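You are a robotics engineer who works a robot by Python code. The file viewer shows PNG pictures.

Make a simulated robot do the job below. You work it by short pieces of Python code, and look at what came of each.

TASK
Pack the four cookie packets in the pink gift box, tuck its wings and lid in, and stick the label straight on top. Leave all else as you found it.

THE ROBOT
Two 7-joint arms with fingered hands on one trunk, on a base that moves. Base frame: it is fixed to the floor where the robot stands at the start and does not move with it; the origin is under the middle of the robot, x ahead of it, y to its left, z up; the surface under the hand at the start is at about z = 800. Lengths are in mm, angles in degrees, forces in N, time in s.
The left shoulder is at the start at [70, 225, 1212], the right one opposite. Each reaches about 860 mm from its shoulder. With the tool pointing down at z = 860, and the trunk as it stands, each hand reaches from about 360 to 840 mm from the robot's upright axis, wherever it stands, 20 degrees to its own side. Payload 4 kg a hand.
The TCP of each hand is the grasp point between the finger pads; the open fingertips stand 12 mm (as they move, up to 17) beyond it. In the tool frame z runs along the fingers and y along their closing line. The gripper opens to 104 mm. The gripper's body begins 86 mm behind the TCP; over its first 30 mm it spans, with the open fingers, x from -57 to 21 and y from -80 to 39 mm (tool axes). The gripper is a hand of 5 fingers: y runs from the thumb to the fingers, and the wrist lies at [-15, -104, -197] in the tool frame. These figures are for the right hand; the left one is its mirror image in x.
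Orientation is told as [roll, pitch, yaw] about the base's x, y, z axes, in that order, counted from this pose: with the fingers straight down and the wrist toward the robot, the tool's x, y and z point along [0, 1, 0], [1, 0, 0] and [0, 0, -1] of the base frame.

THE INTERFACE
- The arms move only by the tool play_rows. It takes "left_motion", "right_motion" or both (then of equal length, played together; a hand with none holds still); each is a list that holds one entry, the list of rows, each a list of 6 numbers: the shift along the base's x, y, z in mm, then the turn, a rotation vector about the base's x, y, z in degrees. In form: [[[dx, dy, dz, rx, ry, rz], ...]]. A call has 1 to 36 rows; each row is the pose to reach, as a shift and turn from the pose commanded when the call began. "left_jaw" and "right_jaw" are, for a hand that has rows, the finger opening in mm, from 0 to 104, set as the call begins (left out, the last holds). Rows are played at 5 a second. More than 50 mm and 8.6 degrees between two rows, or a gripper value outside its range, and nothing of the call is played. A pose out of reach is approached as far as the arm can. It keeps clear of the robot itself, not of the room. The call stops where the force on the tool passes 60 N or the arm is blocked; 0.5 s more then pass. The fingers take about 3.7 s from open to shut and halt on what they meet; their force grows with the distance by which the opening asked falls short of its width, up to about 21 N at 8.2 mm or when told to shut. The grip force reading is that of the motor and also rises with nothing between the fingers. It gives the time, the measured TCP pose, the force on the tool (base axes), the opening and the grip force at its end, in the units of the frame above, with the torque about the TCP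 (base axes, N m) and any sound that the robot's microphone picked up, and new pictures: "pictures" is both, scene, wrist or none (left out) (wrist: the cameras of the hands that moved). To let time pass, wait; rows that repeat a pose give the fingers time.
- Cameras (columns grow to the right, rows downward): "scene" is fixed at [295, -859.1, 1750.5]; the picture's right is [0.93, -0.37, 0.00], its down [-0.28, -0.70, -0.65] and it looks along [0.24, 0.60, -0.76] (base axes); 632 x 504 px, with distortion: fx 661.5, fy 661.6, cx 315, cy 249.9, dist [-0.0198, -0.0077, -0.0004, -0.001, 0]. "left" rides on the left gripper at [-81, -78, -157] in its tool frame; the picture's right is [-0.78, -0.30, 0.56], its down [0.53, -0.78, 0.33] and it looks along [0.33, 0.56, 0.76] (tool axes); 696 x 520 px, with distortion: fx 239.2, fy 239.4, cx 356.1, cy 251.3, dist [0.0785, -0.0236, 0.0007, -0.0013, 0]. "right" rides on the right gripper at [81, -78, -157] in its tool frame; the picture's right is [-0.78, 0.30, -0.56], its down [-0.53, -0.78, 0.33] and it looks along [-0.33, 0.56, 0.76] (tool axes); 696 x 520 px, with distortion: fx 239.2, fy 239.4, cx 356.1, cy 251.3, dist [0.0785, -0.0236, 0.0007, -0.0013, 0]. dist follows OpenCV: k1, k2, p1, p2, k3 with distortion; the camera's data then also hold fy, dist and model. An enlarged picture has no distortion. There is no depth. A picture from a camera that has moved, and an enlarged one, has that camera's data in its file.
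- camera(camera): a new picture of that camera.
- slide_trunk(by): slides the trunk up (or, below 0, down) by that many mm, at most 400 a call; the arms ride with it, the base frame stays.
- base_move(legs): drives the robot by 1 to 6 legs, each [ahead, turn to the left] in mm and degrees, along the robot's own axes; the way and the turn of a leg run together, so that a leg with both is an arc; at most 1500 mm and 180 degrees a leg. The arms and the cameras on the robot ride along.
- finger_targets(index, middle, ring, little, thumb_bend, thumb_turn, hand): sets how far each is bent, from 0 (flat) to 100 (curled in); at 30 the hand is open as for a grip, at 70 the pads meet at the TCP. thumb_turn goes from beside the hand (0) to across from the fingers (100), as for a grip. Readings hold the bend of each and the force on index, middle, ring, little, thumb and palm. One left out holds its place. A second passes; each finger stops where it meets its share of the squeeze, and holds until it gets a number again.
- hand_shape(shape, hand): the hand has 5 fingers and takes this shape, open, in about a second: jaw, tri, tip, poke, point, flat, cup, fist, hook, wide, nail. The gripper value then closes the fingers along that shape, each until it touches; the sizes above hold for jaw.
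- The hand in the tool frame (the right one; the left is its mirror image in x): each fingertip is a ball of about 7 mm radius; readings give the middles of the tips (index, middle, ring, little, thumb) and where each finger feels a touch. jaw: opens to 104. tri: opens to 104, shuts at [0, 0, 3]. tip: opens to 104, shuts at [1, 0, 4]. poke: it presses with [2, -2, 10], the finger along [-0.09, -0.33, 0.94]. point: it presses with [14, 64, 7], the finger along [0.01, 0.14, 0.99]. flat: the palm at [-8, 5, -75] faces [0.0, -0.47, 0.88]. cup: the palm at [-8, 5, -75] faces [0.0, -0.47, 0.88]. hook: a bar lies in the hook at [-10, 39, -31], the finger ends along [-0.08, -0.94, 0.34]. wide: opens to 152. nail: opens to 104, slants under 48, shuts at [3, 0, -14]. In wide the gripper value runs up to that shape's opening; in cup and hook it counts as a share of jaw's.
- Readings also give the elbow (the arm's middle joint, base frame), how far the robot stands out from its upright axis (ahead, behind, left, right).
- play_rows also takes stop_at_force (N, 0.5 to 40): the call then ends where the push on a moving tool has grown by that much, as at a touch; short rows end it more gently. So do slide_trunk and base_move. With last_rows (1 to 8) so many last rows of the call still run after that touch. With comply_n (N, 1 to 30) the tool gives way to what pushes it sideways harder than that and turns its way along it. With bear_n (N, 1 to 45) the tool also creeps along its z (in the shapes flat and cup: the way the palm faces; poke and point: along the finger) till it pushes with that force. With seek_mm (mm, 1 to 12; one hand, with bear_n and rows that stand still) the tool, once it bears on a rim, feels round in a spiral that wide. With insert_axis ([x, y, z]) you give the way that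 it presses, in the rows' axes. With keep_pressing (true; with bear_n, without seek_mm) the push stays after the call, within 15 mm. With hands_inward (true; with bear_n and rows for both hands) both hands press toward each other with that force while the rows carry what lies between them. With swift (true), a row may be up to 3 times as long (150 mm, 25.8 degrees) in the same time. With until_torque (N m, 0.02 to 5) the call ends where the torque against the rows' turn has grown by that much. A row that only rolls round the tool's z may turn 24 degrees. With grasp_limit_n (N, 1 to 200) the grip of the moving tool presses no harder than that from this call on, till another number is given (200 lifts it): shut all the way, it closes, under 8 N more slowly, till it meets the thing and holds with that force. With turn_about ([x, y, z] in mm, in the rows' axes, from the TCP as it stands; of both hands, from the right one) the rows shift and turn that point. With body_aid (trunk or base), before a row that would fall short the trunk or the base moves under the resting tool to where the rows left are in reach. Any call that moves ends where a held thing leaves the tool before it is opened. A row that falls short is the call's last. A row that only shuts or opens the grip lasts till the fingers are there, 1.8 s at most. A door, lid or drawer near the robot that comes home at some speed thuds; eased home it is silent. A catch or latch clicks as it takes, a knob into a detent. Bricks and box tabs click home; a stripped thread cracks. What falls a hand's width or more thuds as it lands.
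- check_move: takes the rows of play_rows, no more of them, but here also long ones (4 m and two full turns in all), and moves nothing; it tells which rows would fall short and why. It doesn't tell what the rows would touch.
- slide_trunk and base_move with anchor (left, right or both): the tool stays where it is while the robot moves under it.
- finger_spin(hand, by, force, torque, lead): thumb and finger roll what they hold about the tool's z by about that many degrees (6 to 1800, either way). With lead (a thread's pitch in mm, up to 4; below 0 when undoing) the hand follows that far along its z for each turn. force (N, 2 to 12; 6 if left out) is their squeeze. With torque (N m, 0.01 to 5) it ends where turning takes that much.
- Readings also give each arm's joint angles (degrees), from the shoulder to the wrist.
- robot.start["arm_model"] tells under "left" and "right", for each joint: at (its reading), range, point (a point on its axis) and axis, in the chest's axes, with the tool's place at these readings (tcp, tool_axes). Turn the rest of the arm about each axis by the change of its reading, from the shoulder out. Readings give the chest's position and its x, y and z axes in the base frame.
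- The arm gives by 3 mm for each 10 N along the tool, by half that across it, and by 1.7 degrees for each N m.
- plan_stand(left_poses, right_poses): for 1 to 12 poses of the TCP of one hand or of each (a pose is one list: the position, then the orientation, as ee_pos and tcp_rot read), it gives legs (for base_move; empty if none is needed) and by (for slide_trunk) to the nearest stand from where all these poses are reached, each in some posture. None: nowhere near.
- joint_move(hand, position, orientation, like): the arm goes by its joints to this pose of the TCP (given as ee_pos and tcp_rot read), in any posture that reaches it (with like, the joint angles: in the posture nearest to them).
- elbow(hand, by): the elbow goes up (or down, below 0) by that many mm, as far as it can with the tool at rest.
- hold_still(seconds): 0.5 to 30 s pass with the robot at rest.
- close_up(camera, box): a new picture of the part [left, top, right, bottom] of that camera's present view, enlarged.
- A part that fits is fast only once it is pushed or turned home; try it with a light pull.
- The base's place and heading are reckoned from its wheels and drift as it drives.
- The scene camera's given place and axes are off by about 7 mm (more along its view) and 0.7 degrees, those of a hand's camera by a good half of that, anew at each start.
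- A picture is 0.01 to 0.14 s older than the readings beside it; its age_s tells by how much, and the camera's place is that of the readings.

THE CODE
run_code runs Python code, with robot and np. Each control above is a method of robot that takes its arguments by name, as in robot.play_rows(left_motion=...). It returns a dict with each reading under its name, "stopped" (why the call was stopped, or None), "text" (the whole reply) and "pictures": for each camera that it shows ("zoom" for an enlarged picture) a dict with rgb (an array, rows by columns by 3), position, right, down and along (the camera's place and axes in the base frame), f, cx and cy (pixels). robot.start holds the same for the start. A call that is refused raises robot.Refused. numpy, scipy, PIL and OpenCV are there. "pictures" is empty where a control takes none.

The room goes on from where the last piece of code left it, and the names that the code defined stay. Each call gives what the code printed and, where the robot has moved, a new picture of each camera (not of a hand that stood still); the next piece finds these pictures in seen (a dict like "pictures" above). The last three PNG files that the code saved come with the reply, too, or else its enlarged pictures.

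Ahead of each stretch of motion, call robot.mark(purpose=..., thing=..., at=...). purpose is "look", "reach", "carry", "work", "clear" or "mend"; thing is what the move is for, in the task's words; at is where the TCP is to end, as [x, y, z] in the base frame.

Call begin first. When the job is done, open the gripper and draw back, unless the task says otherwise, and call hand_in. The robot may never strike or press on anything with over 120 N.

Request:
begin()

```text
The code runs in /workdir/runs/start0.
t: 0.0
left_ee_pos: [610.6, -25.5, 1023.1]
left_tcp_rot: [0.1, 0.0, 0.1]
left_wrist_force: [0.1, -0.9, -0.4]
left_moment: [-0.01, 0.02, -0.02]
left_gripper_width: 103.8
left_grip_force: 0.0
left_shape: jaw
left_bend: [30.0, 30.0, 30.0, 30.0, 30.0, 97.0]
left_finger forces: [0.0, 0.1, 0.1, 0.1, 0.0, 0.1]
left_fingertips: [[-6.2, 58.3, 3.3], [11.4, 59.0, 4.8], [28.3, 60.4, -0.1], [42.8, 57.5, -19.5], [-0.2, -59.6, 2.1]]
left_joint angles: [51.4, -9.8, -32.2, 86.1, -0.4, -103.5, 33.4]
left_elbow: [333.9, 158.0, 1021.9]
right_ee_pos: [427.7, -449.3, 1018.5]
right_tcp_rot: [0.0, 0.0, -0.1]
right_wrist_force: [0.3, -0.2, 1.0]
right_moment: [0.01, -0.02, 0.02]
right_gripper_width: 103.5
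right_grip_force: 0.1
right_shape: jaw
right_bend: [30.0, 30.0, 30.0, 30.0, 30.0, 97.0]
right_finger forces: [0.1, 0.0, 0.0, 0.0, 0.0, 0.0]
right_fingertips: [[6.3, 57.9, 2.7], [-10.6, 59.2, 4.6], [-28.3, 58.7, 0.5], [-42.4, 56.6, -19.7], [-0.3, -59.8, 2.2]]
right_joint angles: [-11.2, 143.6, -33.0, 121.4, 75.0, 4.4, 57.6]
right_elbow: [135.1, -430.3, 1464.5]
trunk travel left (down, up): [-707.0, 233.0]
robot x, y, heading: [1.8, 0.8, 0.2]
stands out: [686.0, 270.0, 308.0, 516.0]
chest position: [0.4, 0.0, 1212.1]
chest axes: [[1.0, 0.0, -0.0002], [0.0, 1.0, 0.0002], [0.0002, -0.0002, 1.0]]
at 0 s; pictures: scene, right, left
```

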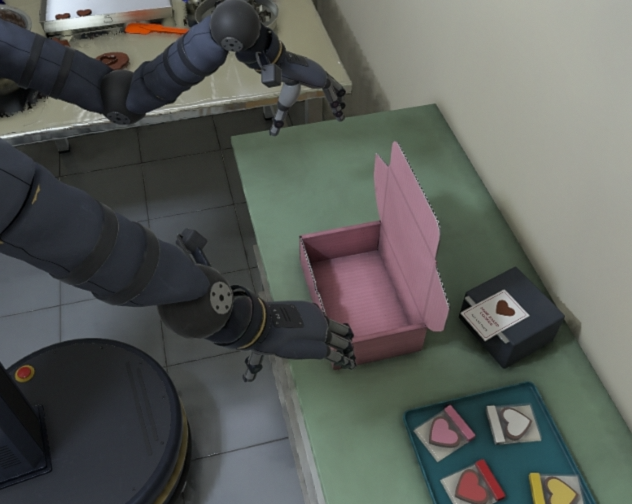

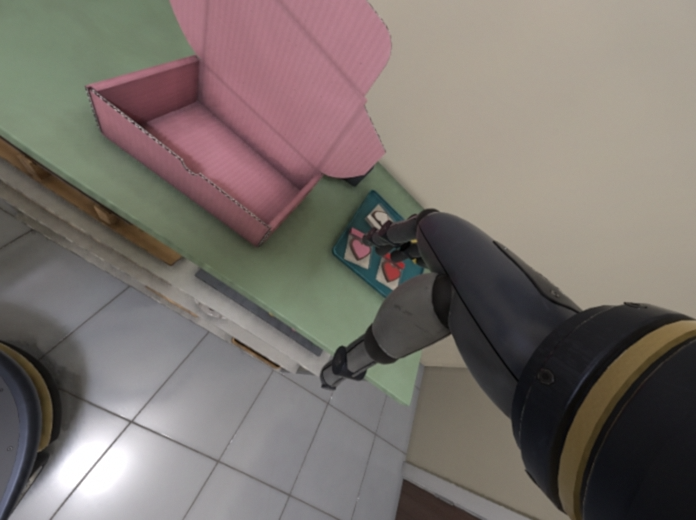

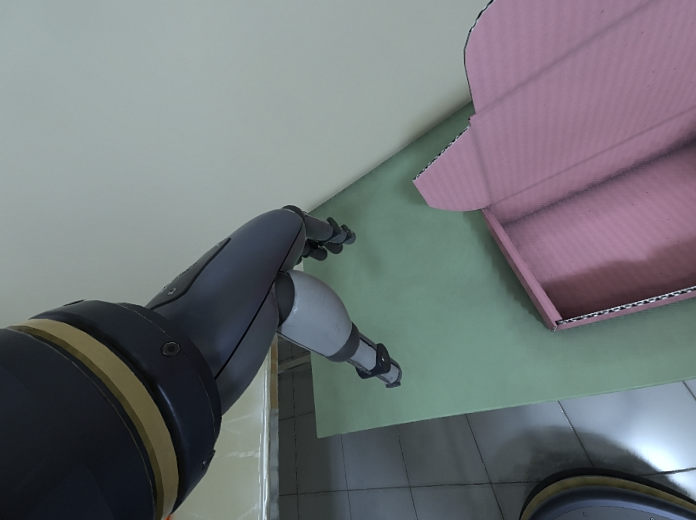

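```python
import cv2, json
from PIL import Image
print(robot.start.keys())
for k,v in robot.start['pictures'].items():
    print(k,{a:(b if a!='rgb' else b.shape) for a,b in v.items()})
print(robot.start['arm_model'])
z1=robot.close_up(camera='scene',box=[280,130,480,380])
z2=robot.close_up(camera='scene',box=[450,255,580,375])
z3=robot.close_up(camera='scene',box=[390,370,610,504])
print(z1['text'])
print({a:(b if a!='rgb' else b.shape) for a,b in z1['pictures']['zoom'].items()})
```

```text
dict_keys(['stopped', 'text', 't', 'left_ee_pos', 'left_tcp_rot', 'left_wrist_force', 'left_moment', 'left_gripper_width', 'left_grip_force', 'left_shape', 'left_bend', 'left_finger forces', 'left_fingertips', 'left_joint angles', 'left_elbow', 'right_ee_pos', 'right_tcp_rot', 'right_wrist_force', 'right_moment', 'right_gripper_width', 'right_grip_force', 'right_shape', 'right_bend', 'right_finger forces', 'right_fingertips', 'right_joint angles', 'right_elbow', 'trunk travel left (down, up)', 'robot x, y, heading', 'stands out', 'chest position', 'chest axes', 'pictures', 'arm_model'])
scene {'position': array([ 295. , -859.1, 1750.5]), 'right': array([ 0.9272, -0.3746,  0.    ]), 'down': array([-0.2844, -0.7041, -0.6507]), 'along': array([ 0.2437,  0.6033, -0.7594]), 'f': 661.5, 'cx': 315.0, 'cy': 249.9, 'fy': 661.6, 'dist': array([-0.0198, -0.0077, -0.0004, -0.001 ,  0.    ]), 'model': 'radial', 'age_s': 0.117, 'rgb': (504, 632, 3)}
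right {'position': array([ 350. , -367.9, 1176.3]), 'right': array([ 0.2971, -0.7764,  0.5558]), 'down': array([-0.7767, -0.5352, -0.3322]), 'along': array([ 0.5553, -0.333 , -0.7621]), 'f': 239.2, 'cx': 356.1, 'cy': 251.3, 'fy': 239.4, 'dist': array([ 0.0785, -0.0236,  0.0007, -0.0013,  0.    ]), 'model': 'radial', 'age_s': 0.014, 'rgb': (520, 696, 3)}
left {'position': array([ 531.4, -108.1, 1178.4]), 'right': array([-0.2964, -0.7768, -0.5556]), 'down': array([-0.777 ,  0.5344, -0.3328]), 'along': array([ 0.5554,  0.3331, -0.7619]), 'f': 239.2, 'cx': 356.1, 'cy': 251.3, 'fy': 239.4, 'dist': array([ 0.0785, -0.0236,  0.0007, -0.0013,  0.    ]), 'model': 'radial', 'age_s': 0.04, 'rgb': (520, 696, 3)}
{'left': {'at': [51.41, -9.84, -32.19, 86.08, -0.45, -103.48, 33.41], 'range': [[-66.0, 170.0], [-23.0, 147.0], [-147.0, 147.0], [2.0, 144.0], [-164.0, 164.0], [-115.0, 115.0], [-172.0, 172.0]], 'point': [[69.8, 155.2, 0.0], [69.8, 225.2, 0.0], [146.0, 208.3, -60.8], [333.1, 158.3, -188.3], [398.3, 102.5, -134.6], [505.4, -10.3, 7.6], [538.5, -10.3, -36.3]], 'axis': [[0.0, -1.0, 0.0002], [0.6236, 0.0001, 0.7817], [-0.7702, 0.1711, 0.6144], [-0.4453, -0.8339, -0.3261], [-0.5081, 0.5352, -0.6748], [-0.4395, -0.8349, -0.3312], [-0.6018, 0.0, 0.7986]], 'slides': [False, False, False, False, False, False, False], 'tcp': [609.8, -25.3, -189.6], 'tool_axes': [[-0.0002, 1.0, -0.0001], [1.0, 0.0002, 0.0], [0.0, -0.0001, -1.0]]}, 'right': {'at': [-11.21, 143.58, -33.04, 121.4, 75.02, 4.44, 57.59], 'range': [[-66.0, 170.0], [-23.0, 147.0], [-147.0, 147.0], [2.0, 144.0], [-164.0, 164.0], [-115.0, 115.0], [-172.0, 172.0]], 'point': [[69.8, -154.8, 0.1], [69.8, -224.8, 0.1], [85.3, -283.5, 78.3], [136.6, -429.4, 251.0], [203.4, -450.6, 178.0], [322.9, -464.4, 4.9], [356.0, -464.4, -39.0]],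 'axis': [[0.0, -1.0, 0.0002], [-0.981, 0.0, 0.1942], [0.1563, -0.5936, 0.7895], [0.6315, 0.6746, 0.3822], [0.5669, -0.0653, -0.8212], [0.6743, -0.536, 0.5081], [0.6018, 0.0, -0.7987]], 'slides': [False, False, False, False, False, False, False], 'tcp': [427.3, -449.4, -192.3], 'tool_axes': [[-0.0001, 1.0, -0.0001], [1.0, 0.0001, 0.0], [0.0, -0.0001, -1.0]]}}
2.01 times; it has an f, cx and cy of its own
{'position': array([ 295. , -859.1, 1750.5]), 'right': array([ 0.9272, -0.3746,  0.    ]), 'down': array([-0.2844, -0.7041, -0.6507]), 'along': array([ 0.2437,  0.6033, -0.7594]), 'f': 1331.2, 'cx': 184.6, 'cy': 241.7, 'age_s': 0.117, 'rgb': (504, 632, 3)}
at 0 s; pictures: 002_zoom.png, 003_zoom.png, 004_zoom.png
```

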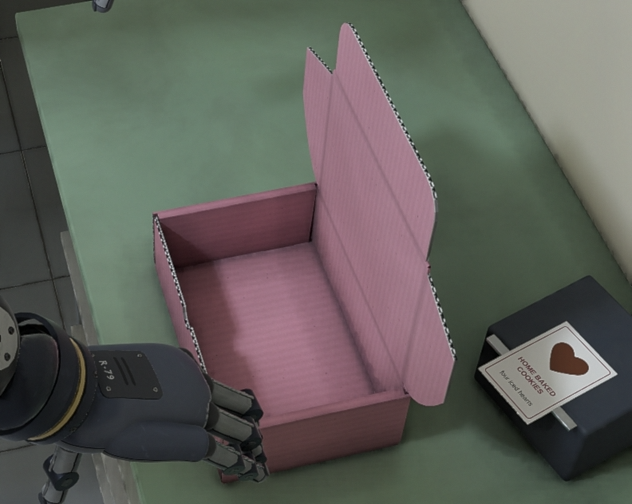

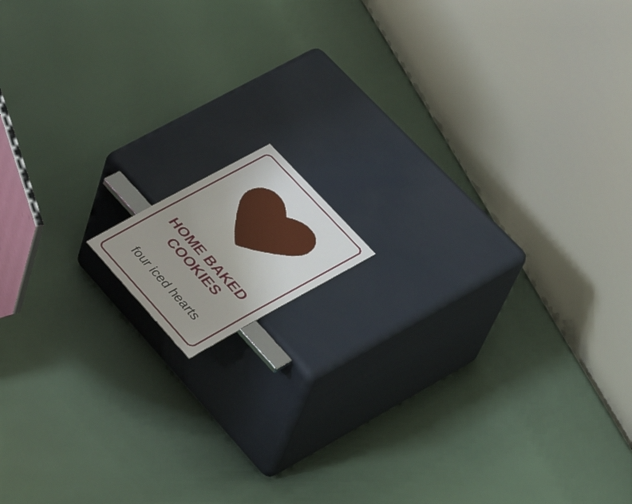

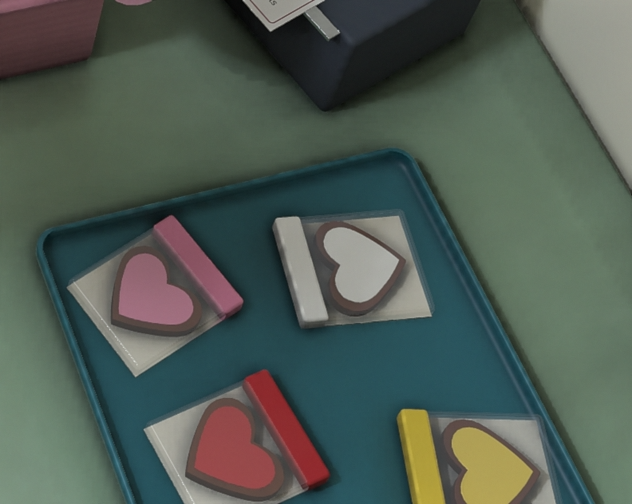

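```python
Z={}
Z['s_box']=z1['pictures']['zoom'];Z['s_lab']=z2['pictures']['zoom'];Z['s_tray']=z3['pictures']['zoom']
def zoom(name,cam,box):
    r=robot.close_up(camera=cam,box=box); Z[name]=r['pictures']['zoom']; print(name,r['text']); return Z[name]
zoom('r_box','right',[70,0,410,255])
zoom('l_box','left',[400,0,696,340])
zoom('r_tray','right',[320,170,450,310])
for k in ['scene','left','right']: Z[k+'0']=robot.start['pictures'][k]
```

```text
r_box 2.14 times; it has an f, cx and cy of its own
l_box 1.54 times; it has an f, cx and cy of its own
r_tray 3.73 times; it has an f, cx and cy of its own
at 0 s; pictures: 005_zoom.png, 006_zoom.png, 007_zoom.png
```

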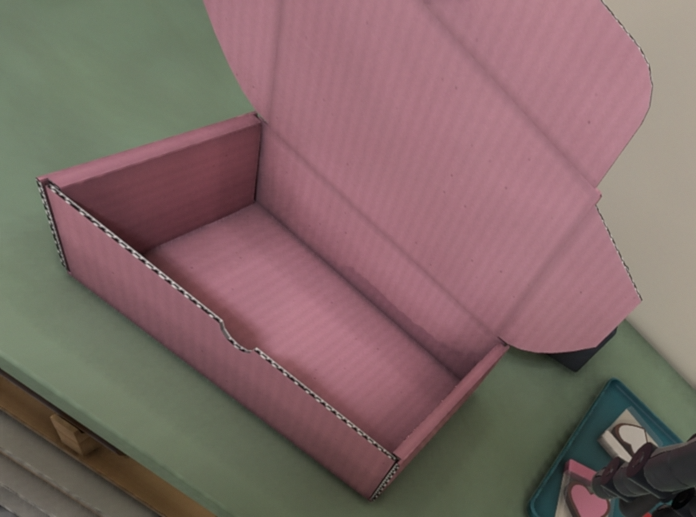

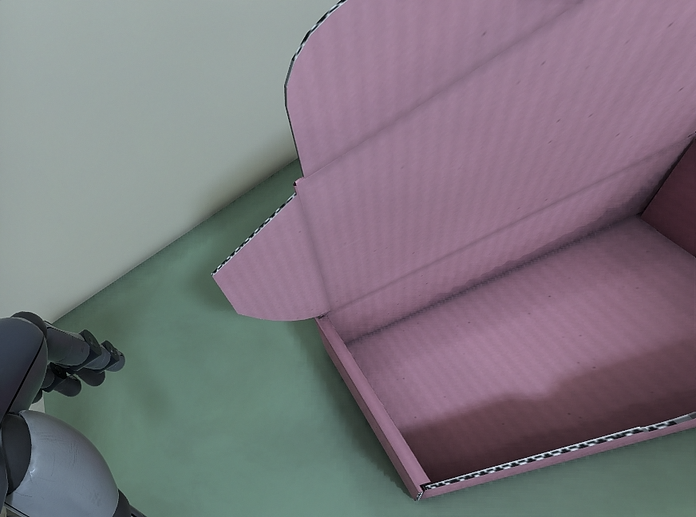

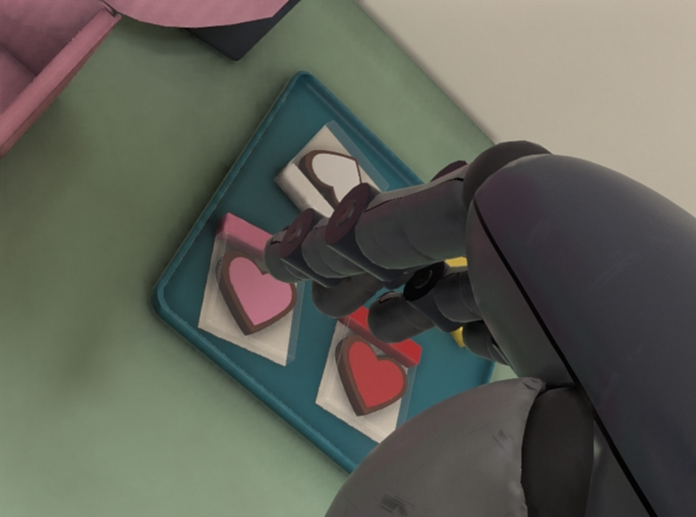

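```python
np.set_printoptions(precision=1,suppress=True,linewidth=150)
def ray(P,u,v):
    if isinstance(P,str): P=Z[P]
    if 'dist' in P:
        K=np.array([[P['f'],0,P['cx']],[0,P.get('fy',P['f']),P['cy']],[0,0,1]])
        x,y=cv2.undistortPoints(np.array([[[u,v]]],float),K,np.array(P['dist'],float))[0,0]
    else: x,y=(u-P['cx'])/P['f'],(v-P['cy'])/P['f']
    d=x*np.array(P['right'])+y*np.array(P['down'])+np.array(P['along'])
    return np.array(P['position'],float),d/np.linalg.norm(d)
def onz(P,u,v,z):
    o,d=ray(P,u,v); return o+d*(z-o[2])/d[2]
def tri(*obs):
    A=np.zeros((3,3));b=np.zeros(3);R=[]
    for P,u,v in obs:
        o,d=ray(P,u,v);M=np.eye(3)-np.outer(d,d);A+=M;b+=M@o;R.append((o,M))
    p=np.linalg.solve(A,b)
    return p,np.array([np.linalg.norm(M@(p-o)) for o,M in R])
def proj(P,p):
    if isinstance(P,str): P=Z[P]
    q=np.atleast_2d(np.array(p,float))-P['position']
    c=np.stack([q@P['right'],q@P['down'],q@P['along']],1)
    if 'dist' in P:
        K=np.array([[P['f'],0,P['cx']],[0,P.get('fy',P['f']),P['cy']],[0,0,1]])
        return cv2.projectPoints(c,np.zeros(3),np.zeros(3),K,np.array(P['dist'],float))[0][:,0]
    return np.stack([c[:,0]/c[:,2]*P['f']+P['cx'],c[:,1]/c[:,2]*P['f']+P['cy']],1)
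print('FL top',tri(('s_box',154,214),('r_box',39,178),('l_box',418,500)))
print('BL top',tri(('s_box',316,183),('r_box',257,113),('l_box',317,319)))
print('BR top',tri(('s_box',410,396),('r_box',507,346)))
print('BL in bottom',tri(('s_box',311,241),('r_box',256,201)))
print('FR bottom',tri(('s_box',223,485),('r_box',372,499)))
print('BR in bottom',tri(('l_box',641,214),('r_box',470,385)))
print('lid L corner',tri(('s_box',332,72),('l_box',298,181)))
print('lid R corner',tri(('s_box',429,266),('r_box',599,195)))
print('wing L tip',tri(('s_box',309,48),('l_box',213,273)))
print('wing R tip',tri(('s_box',455,358),('r_box',640,298)))
print('tray corner',tri(('s_tray',42,232),('r_tray',153,298)),tri(('s_tray',408,151),('r_tray',303,71)))
print('pink corners',tri(('s_tray',68,288),('r_tray',198,327)),tri(('s_tray',136,376),('r_tray',286,365)),tri(('s_tray',144,430),('r_tray',316,402)))
print('table corners', tri(('scene0',231,137),('left0',317,437)))
```

```text
FL top (array([ 553.4, -135.6,  876.1]), array([11.3,  9.6,  5.6]))
BL top (array([ 700.6, -157.2,  875.4]), array([12.7,  8.6,  5.6]))
BR top (array([ 674. , -385.4,  873.9]), array([8.5, 8.5]))
BL in bottom (array([ 704.7, -159.3,  799.5]), array([10.2, 10.2]))
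FR bottom (array([ 521.7, -369. ,  816.4]), array([5.9, 5.9]))
BR in bottom (array([ 669.9, -384.5,  797.1]), array([2.8, 2.8]))
lid L corner (array([ 696.5, -167. , 1024.7]), array([8.3, 8.3]))
lid R corner (array([ 677.9, -372.5, 1015.8]), array([9.3, 9.3]))
wing L tip (array([ 705.7, -108.1,  998. ]), array([9.3, 9.3]))
wing R tip (array([ 667.7, -433.1,  989.7]), array([8.5, 8.5]))
tray corner (array([ 591.5, -477.6,  817.6]), array([8.9, 8.9])) (array([ 808.9, -508.5,  808. ]), array([9.1, 9.1]))
pink corners (array([ 593.2, -508.3,  812.1]), array([6.9, 6.9])) (array([ 603.5, -564.2,  812.2]), array([6.4, 6.4])) (array([ 594.4, -589.8,  811.1]), array([5.9, 5.9]))
table corners (array([535.6, 186.1, 866.3]), array([5.4, 5.4]))
at 0 s; pictures: none, as the robot has not moved
```

```python
from scipy.spatial.transform import Rotation as Rot
R0=np.array([[0,1,0],[1,0,0],[0,0,-1]],float).T
def Rtool(rpy): return Rot.from_euler('xyz',rpy,degrees=True).as_matrix()@R0
def tips(st,h): return np.array(st[h+'_ee_pos'])+np.array(st[h+'_fingertips'])@Rtool(st[h+'_tcp_rot']).T
S0=robot.start
def draw(P,pts,name,lines=None,col=(255,0,0),scale=1):
    if isinstance(P,str): P=Z[P]
    im=np.ascontiguousarray(P['rgb']).copy()
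    if scale!=1: im=cv2.resize(im,None,fx=scale,fy=scale,interpolation=cv2.INTER_CUBIC)
    if pts is not None and len(pts):
      for q in proj(P,pts): cv2.circle(im,tuple(int(round((a+.5)*scale-.5)) for a in q),2,col,-1)
    for L in (lines or []):
        L=np.array(L,float)
        LL=np.concatenate([np.linspace(L[i],L[i+1],8) for i in range(len(L)-1)])
        q=(proj(P,LL)+.5)*scale-.5
        cv2.polylines(im,[np.round(q*8).astype(np.int32)],False,(0,255,255),1,cv2.LINE_AA,3)
    Image.fromarray(im).save(name)
zoom('s_lh','scene',[255,65,365,145]); zoom('s_rh','scene',[235,300,375,400])
draw('s_lh',tips(S0,'left'),'a.png');draw('s_rh',tips(S0,'right'),'b.png')
zoom('r_h','right',[290,200,470,400]);zoom('l_h','left',[270,200,450,400])
draw('r_h',tips(S0,'right'),'c1.png');draw('l_h',tips(S0,'left'),'c2.png')
Image.fromarray(np.hstack([np.array(Image.open('c1.png')),np.array(Image.open('c2.png'))])).save('c.png')
Image.open('a.png').save('a.png');Image.open('b.png').save('b.png')
```

```text
s_lh 5.74 times; it has an f, cx and cy of its own
s_rh 4.51 times; it has an f, cx and cy of its own
r_h 2.64 times; it has an f, cx and cy of its own
l_h 2.64 times; it has an f, cx and cy of its own
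at 0 s; pictures: c.png, a.png, b.png
```

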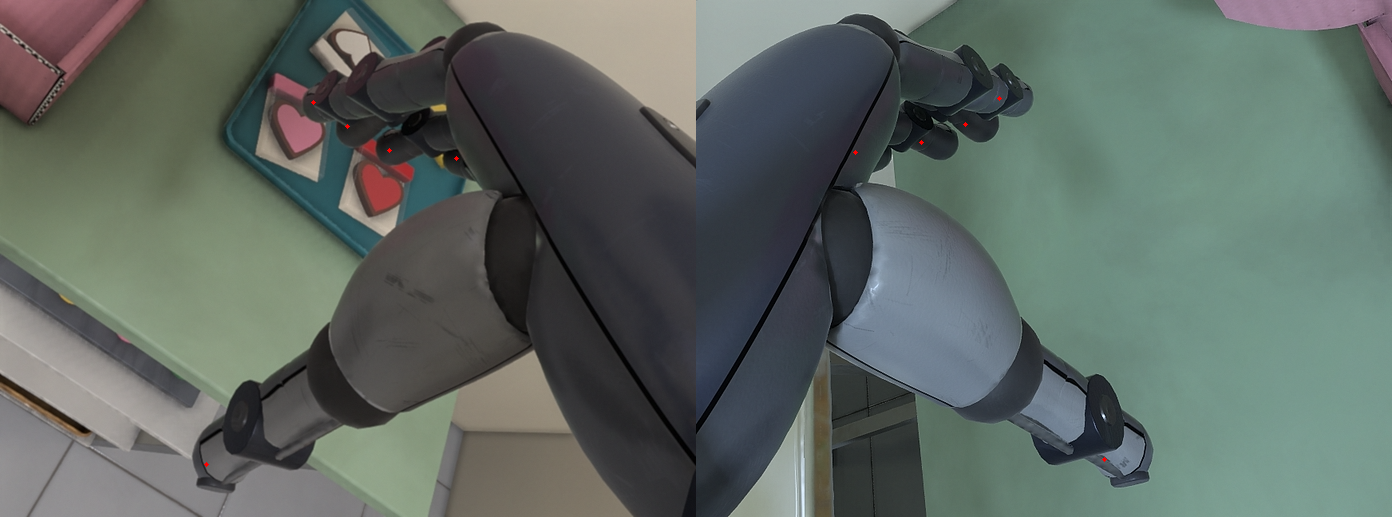

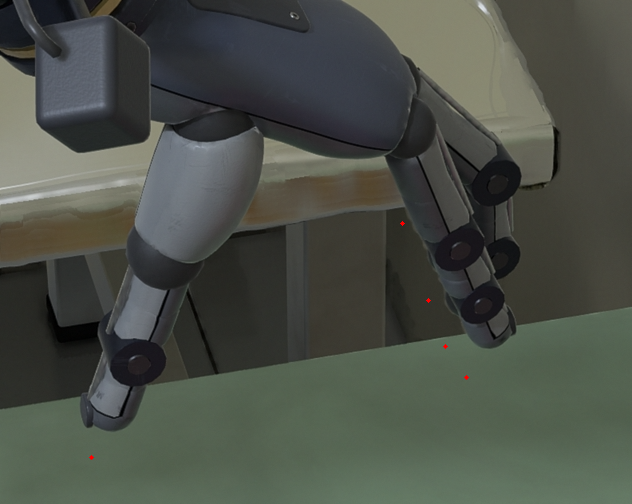

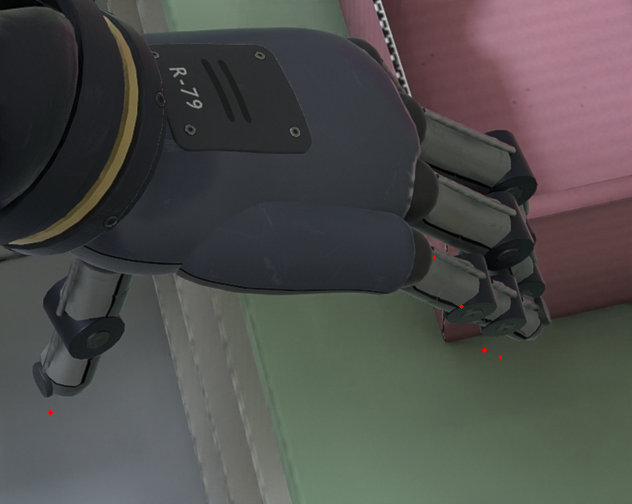

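```python
CAM={'s_box':'scene','s_lab':'scene','s_tray':'scene','r_box':'right','l_box':'left','r_tray':'right','scene0':'scene','left0':'left','right0':'right','s_lh':'scene','s_rh':'scene','r_h':'right','l_h':'left'}
def zoom(name,cam,box):
    r=robot.close_up(camera=cam,box=[int(b) for b in box]); Z[name]=r['pictures']['zoom']; CAM[name]=cam; return Z[name]
def grid(im,step=50):
    im=np.ascontiguousarray(im).copy()
    for x in range(0,im.shape[1],step):
        cv2.line(im,(x,0),(x,6),(255,255,0),1); cv2.putText(im,str(x),(x+2,16),0,0.35,(255,255,0),1)
    for y in range(0,im.shape[0],step):
        cv2.line(im,(0,y),(6,y),(255,255,0),1); cv2.putText(im,str(y),(8,y+4),0,0.35,(255,255,0),1)
    return im
def show(name,fn=None): Image.fromarray(grid(Z[name]['rgb'])).save(fn or name+'.png')
zoom('s1','scene',[290,205,400,292]);show('s1')
zoom('s2','scene',[345,130,455,217]);show('s2')
zoom('s3','scene',[350,250,470,360]);show('s3')
```

```text
at 0 s; pictures: s1.png, s2.png, s3.png
```

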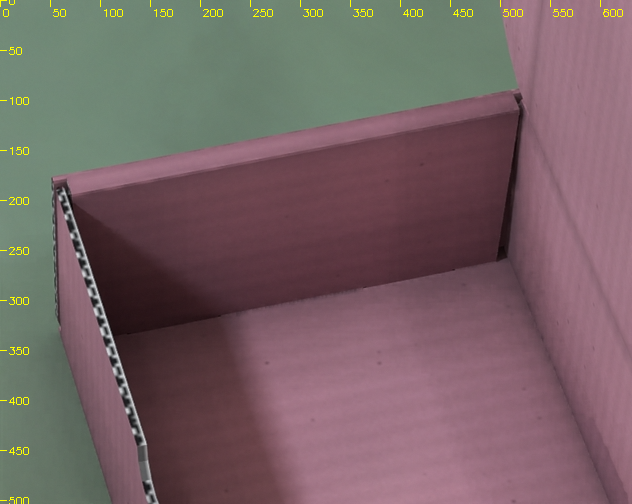

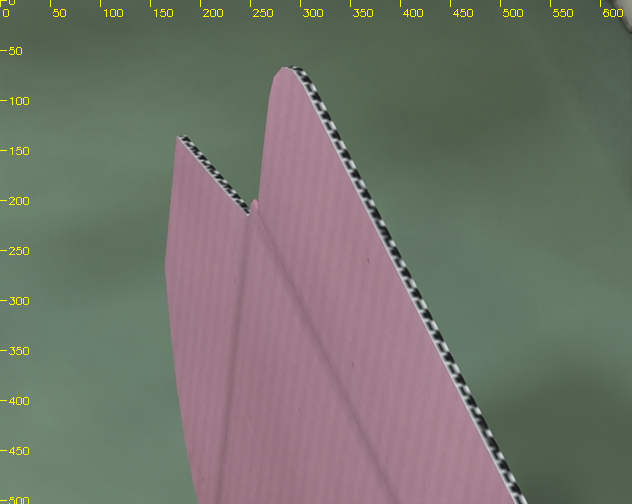

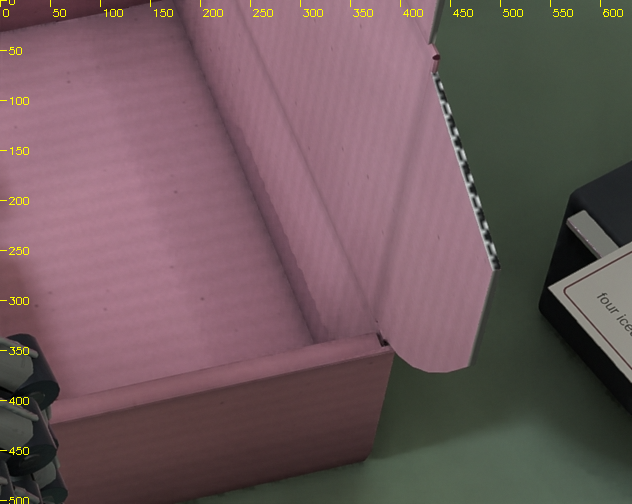

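```python
zoom('r1','right',[75,40,220,150]);show('r1')
zoom('r2','right',[230,160,350,250]);show('r2')
zoom('r3','right',[280,70,410,190]);show('r3')
```

```text
at 0 s; pictures: r1.png, r2.png, r3.png
```

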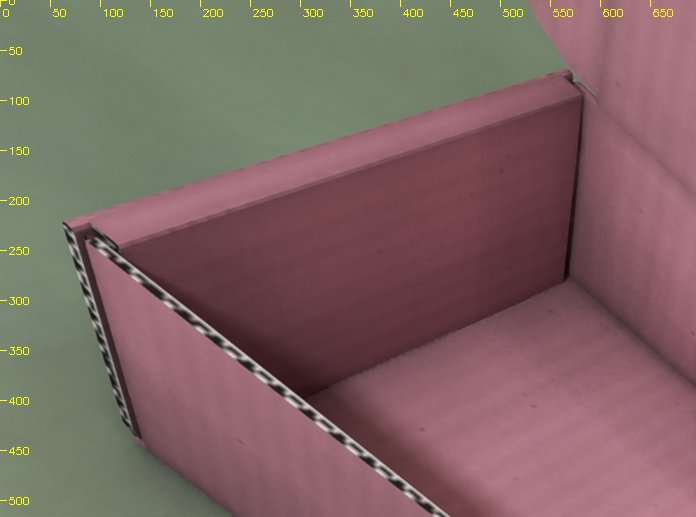

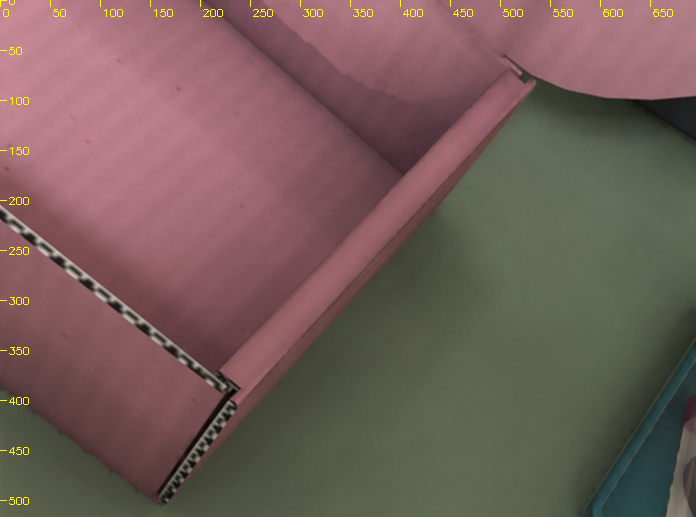

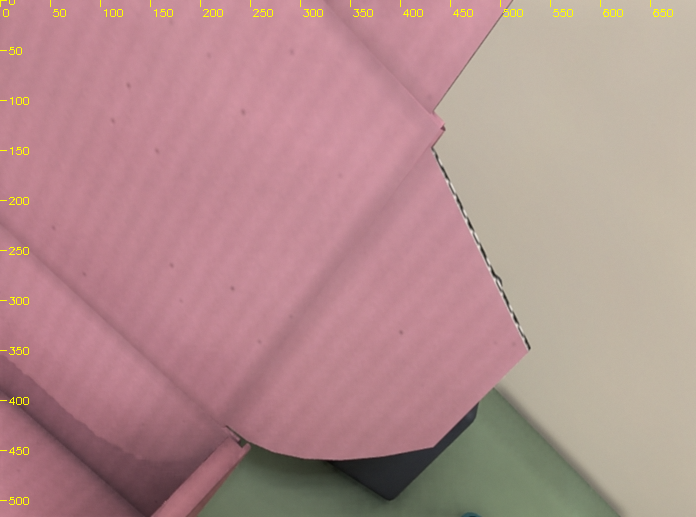

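```python
zoom('l1','left',[395,100,560,240]);show('l1')
zoom('l2','left',[500,260,620,350]);show('l2')
zoom('l3','left',[270,340,400,460]);show('l3')
```

```text
at 0 s; pictures: l1.png, l2.png, l3.png
```

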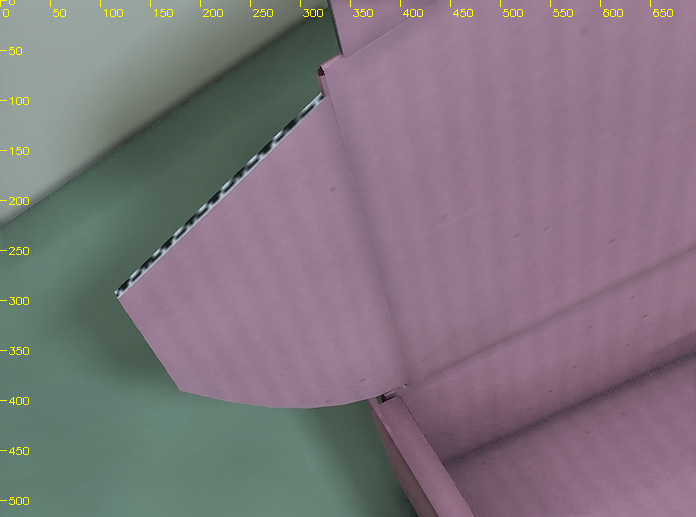

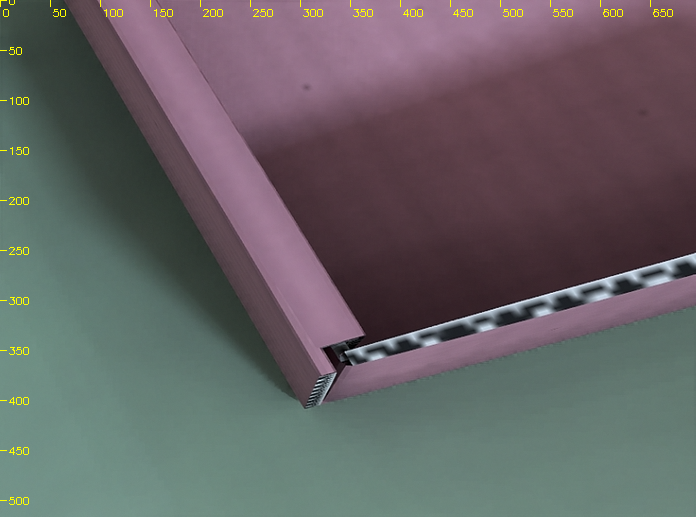

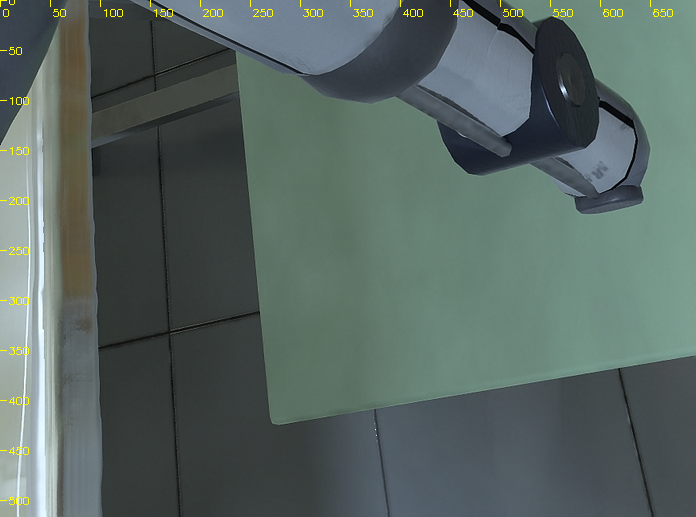

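```python
from scipy.optimize import least_squares
COR={'scene':np.zeros(6),'left':np.zeros(6),'right':np.zeros(6)}
def camof(name,cor=None):
    P=Z[name]; c=(cor or COR)[CAM[name]]
    R=np.stack([P['right'],P['down'],P['along']],1).astype(float)
    U,_,Vt=np.linalg.svd(R);R=U@Vt
    return np.array(P['position'],float)+R@c[:3], R@Rot.from_rotvec(c[3:],degrees=True).as_matrix()
def Kof(P): return np.array([[P['f'],0,P['cx']],[0,P.get('fy',P['f']),P['cy']],[0,0,1]])
def norm_uv(name,u,v):
    P=Z[name]
    if 'dist' in P: return cv2.undistortPoints(np.array([[[u,v]]],float),Kof(P),np.array(P['dist'],float))[0,0]
    return np.array([(u-P['cx'])/P['f'],(v-P['cy'])/P['f']])
def ray(name,u,v):
    o,R=camof(name);d=R@np.append(norm_uv(name,u,v),1);return o,d/np.linalg.norm(d)
def proj(name,p):
    P=Z[name];o,R=camof(name);c=(np.atleast_2d(np.array(p,float))-o)@R
    c[:,2]=np.maximum(c[:,2],5)
    if 'dist' in P: return cv2.projectPoints(c,np.zeros(3),np.zeros(3),Kof(P),np.array(P['dist'],float))[0][:,0]
    return np.stack([c[:,0]/c[:,2]*P['f']+P['cx'],c[:,1]/c[:,2]*P['f']+P['cy']],1)
def draw(name,pts,fn,lines=None,col=(255,0,0),scale=1):
    im=np.ascontiguousarray(Z[name]['rgb']).copy()
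    if scale!=1: im=cv2.resize(im,None,fx=scale,fy=scale,interpolation=cv2.INTER_CUBIC)
    if pts is not None and len(pts):
      for q in proj(name,pts): cv2.circle(im,tuple(int(round((a+.5)*scale-.5)) for a in np.clip(q,-5000,5000)),2,col,-1)
    for L in (lines or []):
        L=np.array(L,float)
        LL=np.concatenate([np.linspace(L[i],L[i+1],8) for i in range(len(L)-1)])
        q=np.clip((proj(name,LL)+.5)*scale-.5,-5000,5000)
        cv2.polylines(im,[np.round(q*8).astype(np.int32)],False,(0,255,255),1,cv2.LINE_AA,3)
    Image.fromarray(grid(im) if scale==1 else im).save(fn)
tl,tr=tips(S0,'left'),tips(S0,'right')
KN=[('s_lh',113,405,tl[4]),('s_lh',488,324,tl[0]),('s_rh',70,374,tr[4]),
('r_h',321,103,tr[0]),('r_h',217,460,tr[4]),('r_h',394,150,tr[2]),('l_h',319,100,tl[0]),('l_h',432,453,tl[4]),('l_h',245,143,tl[2])]
OB={'FLo':[('s1',52,177),('r1',63,223),('l2',320,376)],
'BLi':[('s1',518,108),('r1',581,96),('l1',400,396)],
'FLi':[('s1',72,196),('r1',119,246),('l2',364,335)],
'BLb':[('s1',507,257),('r1',571,277)],
'sp1':[('s1',267,363),('r1',422,429),('l2',306,87)],
'sp2':[('s1',379,363),('r1',534,406)],
'sp3':[('s1',422,164),('r1',501,171)],
'wL1':[('s2',178,138),('l1',118,298)],'wL2':[('s2',165,265),('l1',180,390)],'wL0':[('s2',249,216),('l1',325,96)],
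'wR1':[('s3',494,270),('r3',528,351)],'wR2':[('s3',468,366),('r3',434,447)],'wR0':[('s3',433,73),('r3',431,148)],
'BRo':[('s3',393,349),('r2',536,82)],
'FLb':[('s1',59,333),('r1',135,440)],
'tab':[('scene0',231,137),('l3',272,424)],
'disp':[('s_lab',272,477),('r3',390,501)],
'p1':[('s_tray',68,288),('r_tray',198,327)],'p2':[('s_tray',136,376),('r_tray',286,365)],'p3':[('s_tray',144,430),('r_tray',316,402)]}
def BA(same_z=[('sp1','sp2','BLb'),('tab','disp','FLb'),('FLo','BLi','FLi','BRo'),('p1','p2','p3'),('wL0','wR0')],knownz={}):
    names=list(OB);X0=np.concatenate([COR['scene'],COR['left'],COR['right']]+[tri(*OB[n])[0] for n in names])
    uv={(o[0],o[1],o[2]):norm_uv(*o[:3]) for o in KN+[o for n in names for o in OB[n]]}
    def res(X):
        cor={'scene':X[:6],'left':X[6:12],'right':X[12:18]};C={}
        def e(o,p,s):
            if o[0] not in C: C[o[0]]=camof(o[0],cor)
            c,R=C[o[0]];q=(p-c)@R
            return (q[:2]-uv[o[:3]]*q[2])/s
        r=[X[:6]/np.array([5,5,8,.5,.5,.5]),X[6:12]/np.array([3,3,4,.3,.3,.3]),X[12:18]/np.array([3,3,4,.3,.3,.3])]
        for o in KN: r.append(e(o,o[3],1.2))
        Pn={n:X[18+3*i:21+3*i] for i,n in enumerate(names)}
        for n in names:
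            for o in OB[n]: r.append(e(o,Pn[n],2.0 if n in('tab','disp') else 0.7))
        for g in same_z:
            zz=np.array([Pn[n][2] for n in g]);r.append((zz-zz.mean())/1.0)
        for n,z in knownz.items(): r.append([(Pn[n][2]-z)/0.7])
        return np.concatenate(r)
    s=least_squares(res,X0,loss='soft_l1');X=s.x
    COR.update({'scene':X[:6],'left':X[6:12],'right':X[12:18]})
    with np.printoptions(precision=2): print(COR, s.cost)
    return {n:X[18+3*i:21+3*i] for i,n in enumerate(names)}
PT=BA()
for n in PT: print(n,PT[n],tri(*OB[n])[1])
for o in KN: print(o[0],proj(o[0],o[3])[0]-o[1:3])
```

```text
{'scene': array([-2.95,  7.22,  6.53, -0.34, -0.16,  0.05]), 'left': array([-5.8 , -0.33, -3.05, -0.14,  0.05,  0.33]), 'right': array([-1.85, -0.88, -5.94,  0.06, -0.16,  0.3 ])} 10.163407368666915
FLo [ 551.1 -133.8  870.9] [0.1 0.2 0.1]
BLi [ 695.1 -162.3  871.3] [0.4 0.4 0.1]
FLi [ 554.1 -143.1  871. ] [0.1 0.1 0.1]
BLb [ 696.5 -163.1  800.7] [0. 0.]
sp1 [ 607.1 -174.1  800.5] [0.  0.1 0.2]
sp2 [ 639.9 -187.7  800.6] [0.1 0.1]
sp3 [ 665.2 -158.3  854.3] [0. 0.]
wL1 [ 705.1 -105.7  986.9] [0.1 0.1]
wL2 [ 704.7 -105.3  935. ] [0. 0.]
wL0 [ 696.9 -166.  1009.6] [0.1 0.1]
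wR1 [ 660.4 -436.2  987. ] [0.2 0.2]
wR2 [ 659.8 -436.4  934.9] [0.3 0.3]
wR0 [ 668.8 -376.2 1009.3] [0.2 0.2]
BRo [ 668.7 -387.3  871.5] [0. 0.]
FLb [ 551.9 -133.9  796.2] [0.6 0.6]
tab [539.  254.4 796.1] [0.5 0.5]
disp [ 779.3 -467.8  796.2] [0.3 0.3]
p1 [ 590.9 -509.6  802.4] [0. 0.]
p2 [ 601.1 -566.1  802.9] [0.2 0.2]
p3 [ 591.5 -592.   802.5] [0.4 0.4]
s_lh [-3.7  0.8]
s_lh [-1.1  0.6]
s_rh [-2.8 -2.5]
r_h [-1.7  2.2]
r_h [ 2.3 -3.1]
r_h [-0.9  1.7]
l_h [ 0.4 -2.6]
l_h [-1.1 -1.5]
l_h [-3.3 -1.5]
at 0 s; pictures: none, as the robot has not moved
```

```python
FRi=onz('r2',219,372,871);FRo=onz('r2',238,405,871);BRi=onz('r2',510,69,871)
print(FRi,FRo,BRi)
for a,b in [(PT['FLi'],FRi),(PT['BLi'],BRi),(PT['wL1'],PT['wR1'])]:
    d=a-b;print(np.linalg.norm(d),np.degrees(np.arctan2(-d[0],d[1])))
yawB=-7.65;RB=Rot.from_euler('z',yawB,degrees=True).as_matrix();CB=(PT['FLi']+FRi+PT['BLi']+BRi)/4;CB[2]=0
toB=lambda p:(np.array(p)-CB)@RB
frB=lambda p:np.array(p,float)@RB.T+CB
print('CB',CB)
for n in PT: print(n,toB(PT[n]))
def onplane(name,u,v,p0,n):
    o,d=ray(name,u,v);return o+d*((np.array(p0)-o)@n)/(d@n)
pl=lambda nm,u,v:toB(onplane(nm,u,v,PT['wL0'],RB[:,0]))
print('lid corner',pl('s2',255,200),pl('l1',322,70),'flap root',pl('l1',343,56),pl('s2',259,212),'flap top',pl('s2',310,100),pl('s2',515,500),pl('s2',274,78),pl('s2',268,110))
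print('hinge',pl('l1',408,386),pl('l1',690,253),'wing curve',[pl('l1',*q) for q in [(240,403),(300,408),(350,404),(372,398)]])
print('front wall top', toB(onz('l2',690,256,871)),toB(onz('l2',690,275,871)),toB(onz('r2',100,292,871)))
zoom('t1','scene',[405,385,555,470]);show('t1')
zoom('t2','scene',[430,440,600,504]);show('t2')
zoom('t3','right',[335,200,425,295]);show('t3')
```

```text
[ 524.7 -360.2  871. ] [ 519.9 -367.9  871. ] [ 667.1 -379.1  871. ]
219.07275651549995 -7.692844946952686
218.5833753095696 -7.370741005806791
333.4979499945475 -7.71255202234723
CB [ 610.2 -261.2    0. ]
FLo [-75.6 118.4 870.9]
BLi [ 70.9 109.3 871.3]
FLi [-71.4 109.6 871. ]
BLb [ 72.5 108.6 800.7]
sp1 [-14.7  85.8 800.5]
sp2 [ 19.6  76.8 800.6]
sp3 [ 40.8 109.3 854.3]
wL1 [ 73.3 166.7 986.9]
wL2 [ 72.8 167.  935. ]
wL0 [  73.2  105.9 1009.6]
wR1 [  73.  -166.8  987. ]
wR2 [  72.5 -167.1  934.9]
wR0 [  73.3 -106.2 1009.3]
BRo [  74.7 -117.2  871.5]
FLb [-74.8 118.4 796.2]
tab [-139.3  501.5  796.1]
disp [ 195.  -182.3  796.2]
p1 [  13.9 -248.8  802.4]
p2 [  31.5 -303.5  802.9]
p3 [  25.5 -330.4  802.5]
lid corner [  73.2  102.8 1018.5] [  73.2  105.  1016.7] flap root [  73.2  100.4 1016.8] [  73.2   99.  1017.4] flap top [  73.2   73.3 1079.9] [  73.2  -76.1 1080.7] [  73.2   99.1 1066. ] [  73.2  100.8 1053.3]
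hinge [ 73.2 105.5 871.1] [ 73.2  22.1 868. ] wing curve [array([ 73.2, 153.9, 911.2]), array([ 73.2, 138.5, 890.7]), array([ 73.2, 124. , 877.8]), array([ 73.2, 117. , 874.8])]
front wall top [-73.   66.1 871. ] [-75.6  67.6 871. ] [-74.6 -78.2 871. ]
at 0 s; pictures: t1.png, t2.png, t3.png
```

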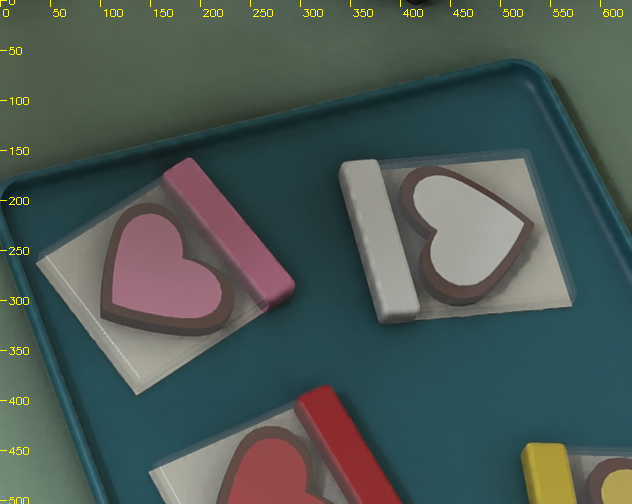

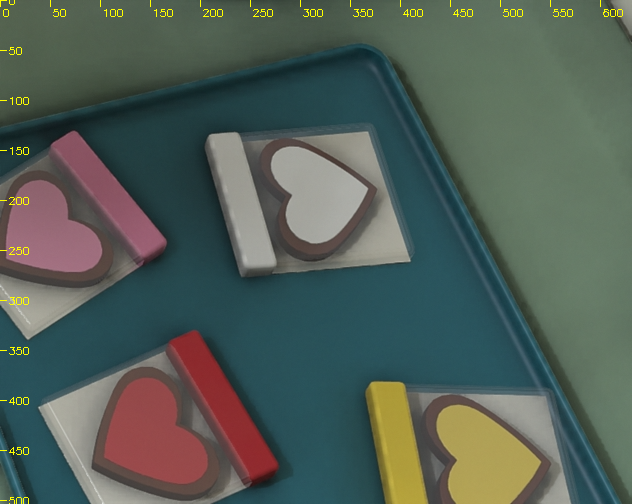

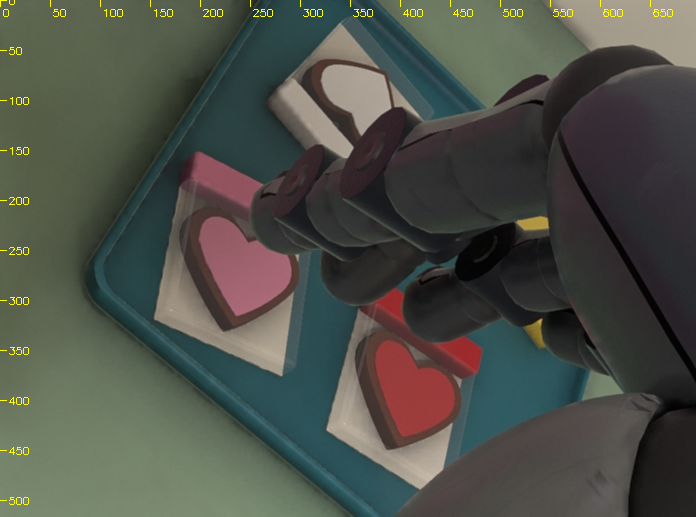

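```python
print('pink hdr top corner',tri(('t1',191,157),('t3',198,152)),'red hdr',tri(('t2',278,466),('t3',482,348)),'pink heart tip',tri(('t1',112,303),('t3',236,316)),'base',tri(('t1',37,263),('t3',154,318)),tri(('t1',137,395),('t3',282,376)))
zb=802.5;zt=816
print('pink',onz('t1',37,263,zb),onz('t1',137,395,zb),onz('t1',191,157,zt),onz('t1',295,284,zt),onz('t1',163,173,zt))
print('white',onz('t1',524,159,zb),onz('t1',572,306,zb),onz('t1',343,161,zt),onz('t1',383,314,zt),onz('t1',380,324,zb),onz('t1',530,149,zt))
print('red',onz('t2',39,408,zb),onz('t2',102,503,zb),onz('t2',197,330,zt),onz('t2',279,466,zt))
print('yel',onz('t2',369,381,zt),onz('t2',404,382,zt),onz('t2',425,503,zt),onz('t2',553,389,zt),onz('t2',546,397,zb))
# dispenser
print('disp bottom',onz('s_lab',272,477,796),onz('s_lab',79,262,796),onz('s_lab',475,360,796))
b=onz('s_lab',272,477,796)
for z in range(850,900,5): print(z,proj('s_lab',[b[0],b[1],z])[0])
for z in (870,880,890):
    L=[onz('s_lab',*q,z) for q in [(86,242),(190,358),(376,253),(270,144)]];print(z,L,[np.linalg.norm(L[i]-L[i-1]) for i in range(4)])
zoom('lab2','scene',[455,275,545,355]);show('lab2')
```

```text
pink hdr top corner (array([ 659.6, -497. ,  811.4]), array([0.2, 0.2])) red hdr (array([ 662.5, -648.3,  811.2]), array([0.4, 0.4])) pink heart tip (array([ 606.1, -535.8,  810.9]), array([0.1, 0.1])) base (array([ 591. , -509.3,  802.5]), array([0.1, 0.1])) (array([ 600.7, -566.3,  802.7]), array([0.1, 0.1]))
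pink [ 591.  -509.3  802.5] [ 600.7 -566.3  802.5] [ 658.  -498.7  816. ] [ 667.8 -555.7  816. ] [ 645.4 -500.4  816. ]
white [ 777.5 -540.4  802.5] [ 760.7 -595.6  802.5] [ 708.7 -520.9  816. ] [ 690.7 -577.   816. ] [ 693.5 -575.7  802.5] [ 774.8 -542.4  816. ]
red [ 591.3 -592.2  802.5] [ 595.7 -633.5  802.5] [ 659.8 -592.   816. ] [ 660.5 -649.7  816. ]
yel [ 710.8 -634.6  816. ] [ 723.2 -640.   816. ] [ 703.8 -682.1  816. ] [ 775.  -663.9  816. ] [ 777.6 -662.7  802.5]
disp bottom [ 779.6 -467.3  796. ] [ 760.9 -351.3  796. ] [ 884.  -452.1  796. ]
850 [303.4 403.4]
855 [306.4 396.3]
860 [309.5 389.1]
865 [312.6 381.9]
870 [315.7 374.7]
875 [318.8 367.3]
880 [321.9 360. ]
885 [325.1 352.5]
890 [328.3 345. ]
895 [331.5 337.5]
870 [array([ 731.3, -384. ,  870. ]), array([ 740.6, -443.8,  870. ]), array([ 830.9, -429.8,  870. ]), array([ 821.7, -370.3,  870. ])] [np.float64(91.46736090695816), np.float64(60.543336113562894), np.float64(91.34067714432554), np.float64(60.165136134384056)]
880 [array([ 726.3, -389.4,  880. ]), array([ 735.5, -448.6,  880. ]), array([ 824.7, -434.7,  880. ]), array([ 815.6, -375.9,  880. ])] [np.float64(90.41703189560145), np.float64(59.84811082517749), np.float64(90.29180285550397), np.float64(59.474253754838216)]
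890 [array([ 721.2, -394.9,  890. ]), array([ 730.3, -453.3,  890. ]), array([ 818.5, -439.6,  890. ]), array([ 809.6, -381.5,  890. ])] [np.float64(89.36670288424455), np.float64(59.15288553679196), np.float64(89.24292856668252), np.float64(58.78337137529247)]
at 0 s; pictures: lab2.png
```

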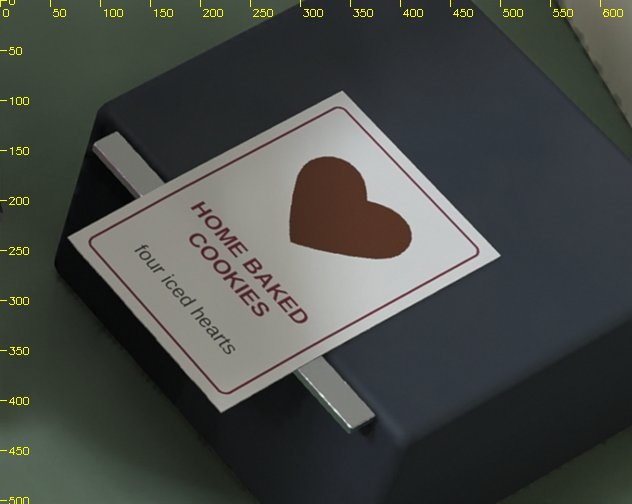

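```python
rp=[[630,-532,812,0,0,10],[735,-558,812,0,0,-17],[627,-620,812,0,0,1],[733,-675,812,0,0,-24],
 list(frB([17,40,812]))+[0,0,82],list(frB([-35,-48,812]))+[0,0,82],list(frB([90,-160,935]))+[0,-45,82],[735,-418,878,0,-40,9]]
lp=[list(frB([90,160,935]))+[0,-45,-98],list(frB([73,0,1065]))+[0,0,-8],list(frB([-30,0,880]))+[0,-30,-50]]
print(robot.plan_stand(left_poses=[[float(a) for a in p] for p in lp],right_poses=[[float(a) for a in p] for p in rp])['text'])
print('floor seen',[onz('right0',*q,0) for q in [(2,518),(150,518),(300,518),(398,518),(405,462),(300,385),(130,290),(30,232)]])
print('counter edge',[toB(onz('right0',*q,796)) for q in [(0,135),(200,262),(410,403)]])
print('base rim',[onz('scene0',*q,280) for q in [(180,420),(165,370),(90,340),(170,480)]])
print('wall',toB(onz('scene0',437,104,796)),toB(onz('scene0',630,420,796)))
L=[[ [r*np.cos(a)+c[0],r*np.sin(a)+c[1],0] for a in np.radians(np.arange(-130,-20,5))] for r,c in [(700,(0,0)),(700,(70,-220)),(290,(70,-220))]]
draw('right0',None,'a.png',lines=L)
```

```text
legs: [[0.0, -45.0], [212.1, 0.0], [0.0, 30.0]]
by: -100.0
floor seen [array([-105.1, -223.7,    0. ]), array([ -25.7, -558.2,    0. ]), array([   36.4, -1047.5,     0. ]), array([  101.7, -1537.7,     0. ]), array([  295.4, -1535.2,     0. ]), array([ 418.2, -850. ,    0. ]), array([ 501.4, -103.9,    0. ]), array([543. , 212.8,   0. ])]
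counter edge [array([-146.8,  158.4,  796. ]), array([-140.6,  -74.2,  796. ]), array([-134.1, -500. ,  796. ])]
base rim [array([253.9, -82.2, 280. ]), array([253.1,  64.2, 280. ]), array([ 92.8, 224.3, 280. ]), array([ 196.4, -215.6,  280. ])]
wall [339.8 497.5 796. ] [ 345.4 -314.1  796. ]
at 0 s; pictures: scene, a.png
```

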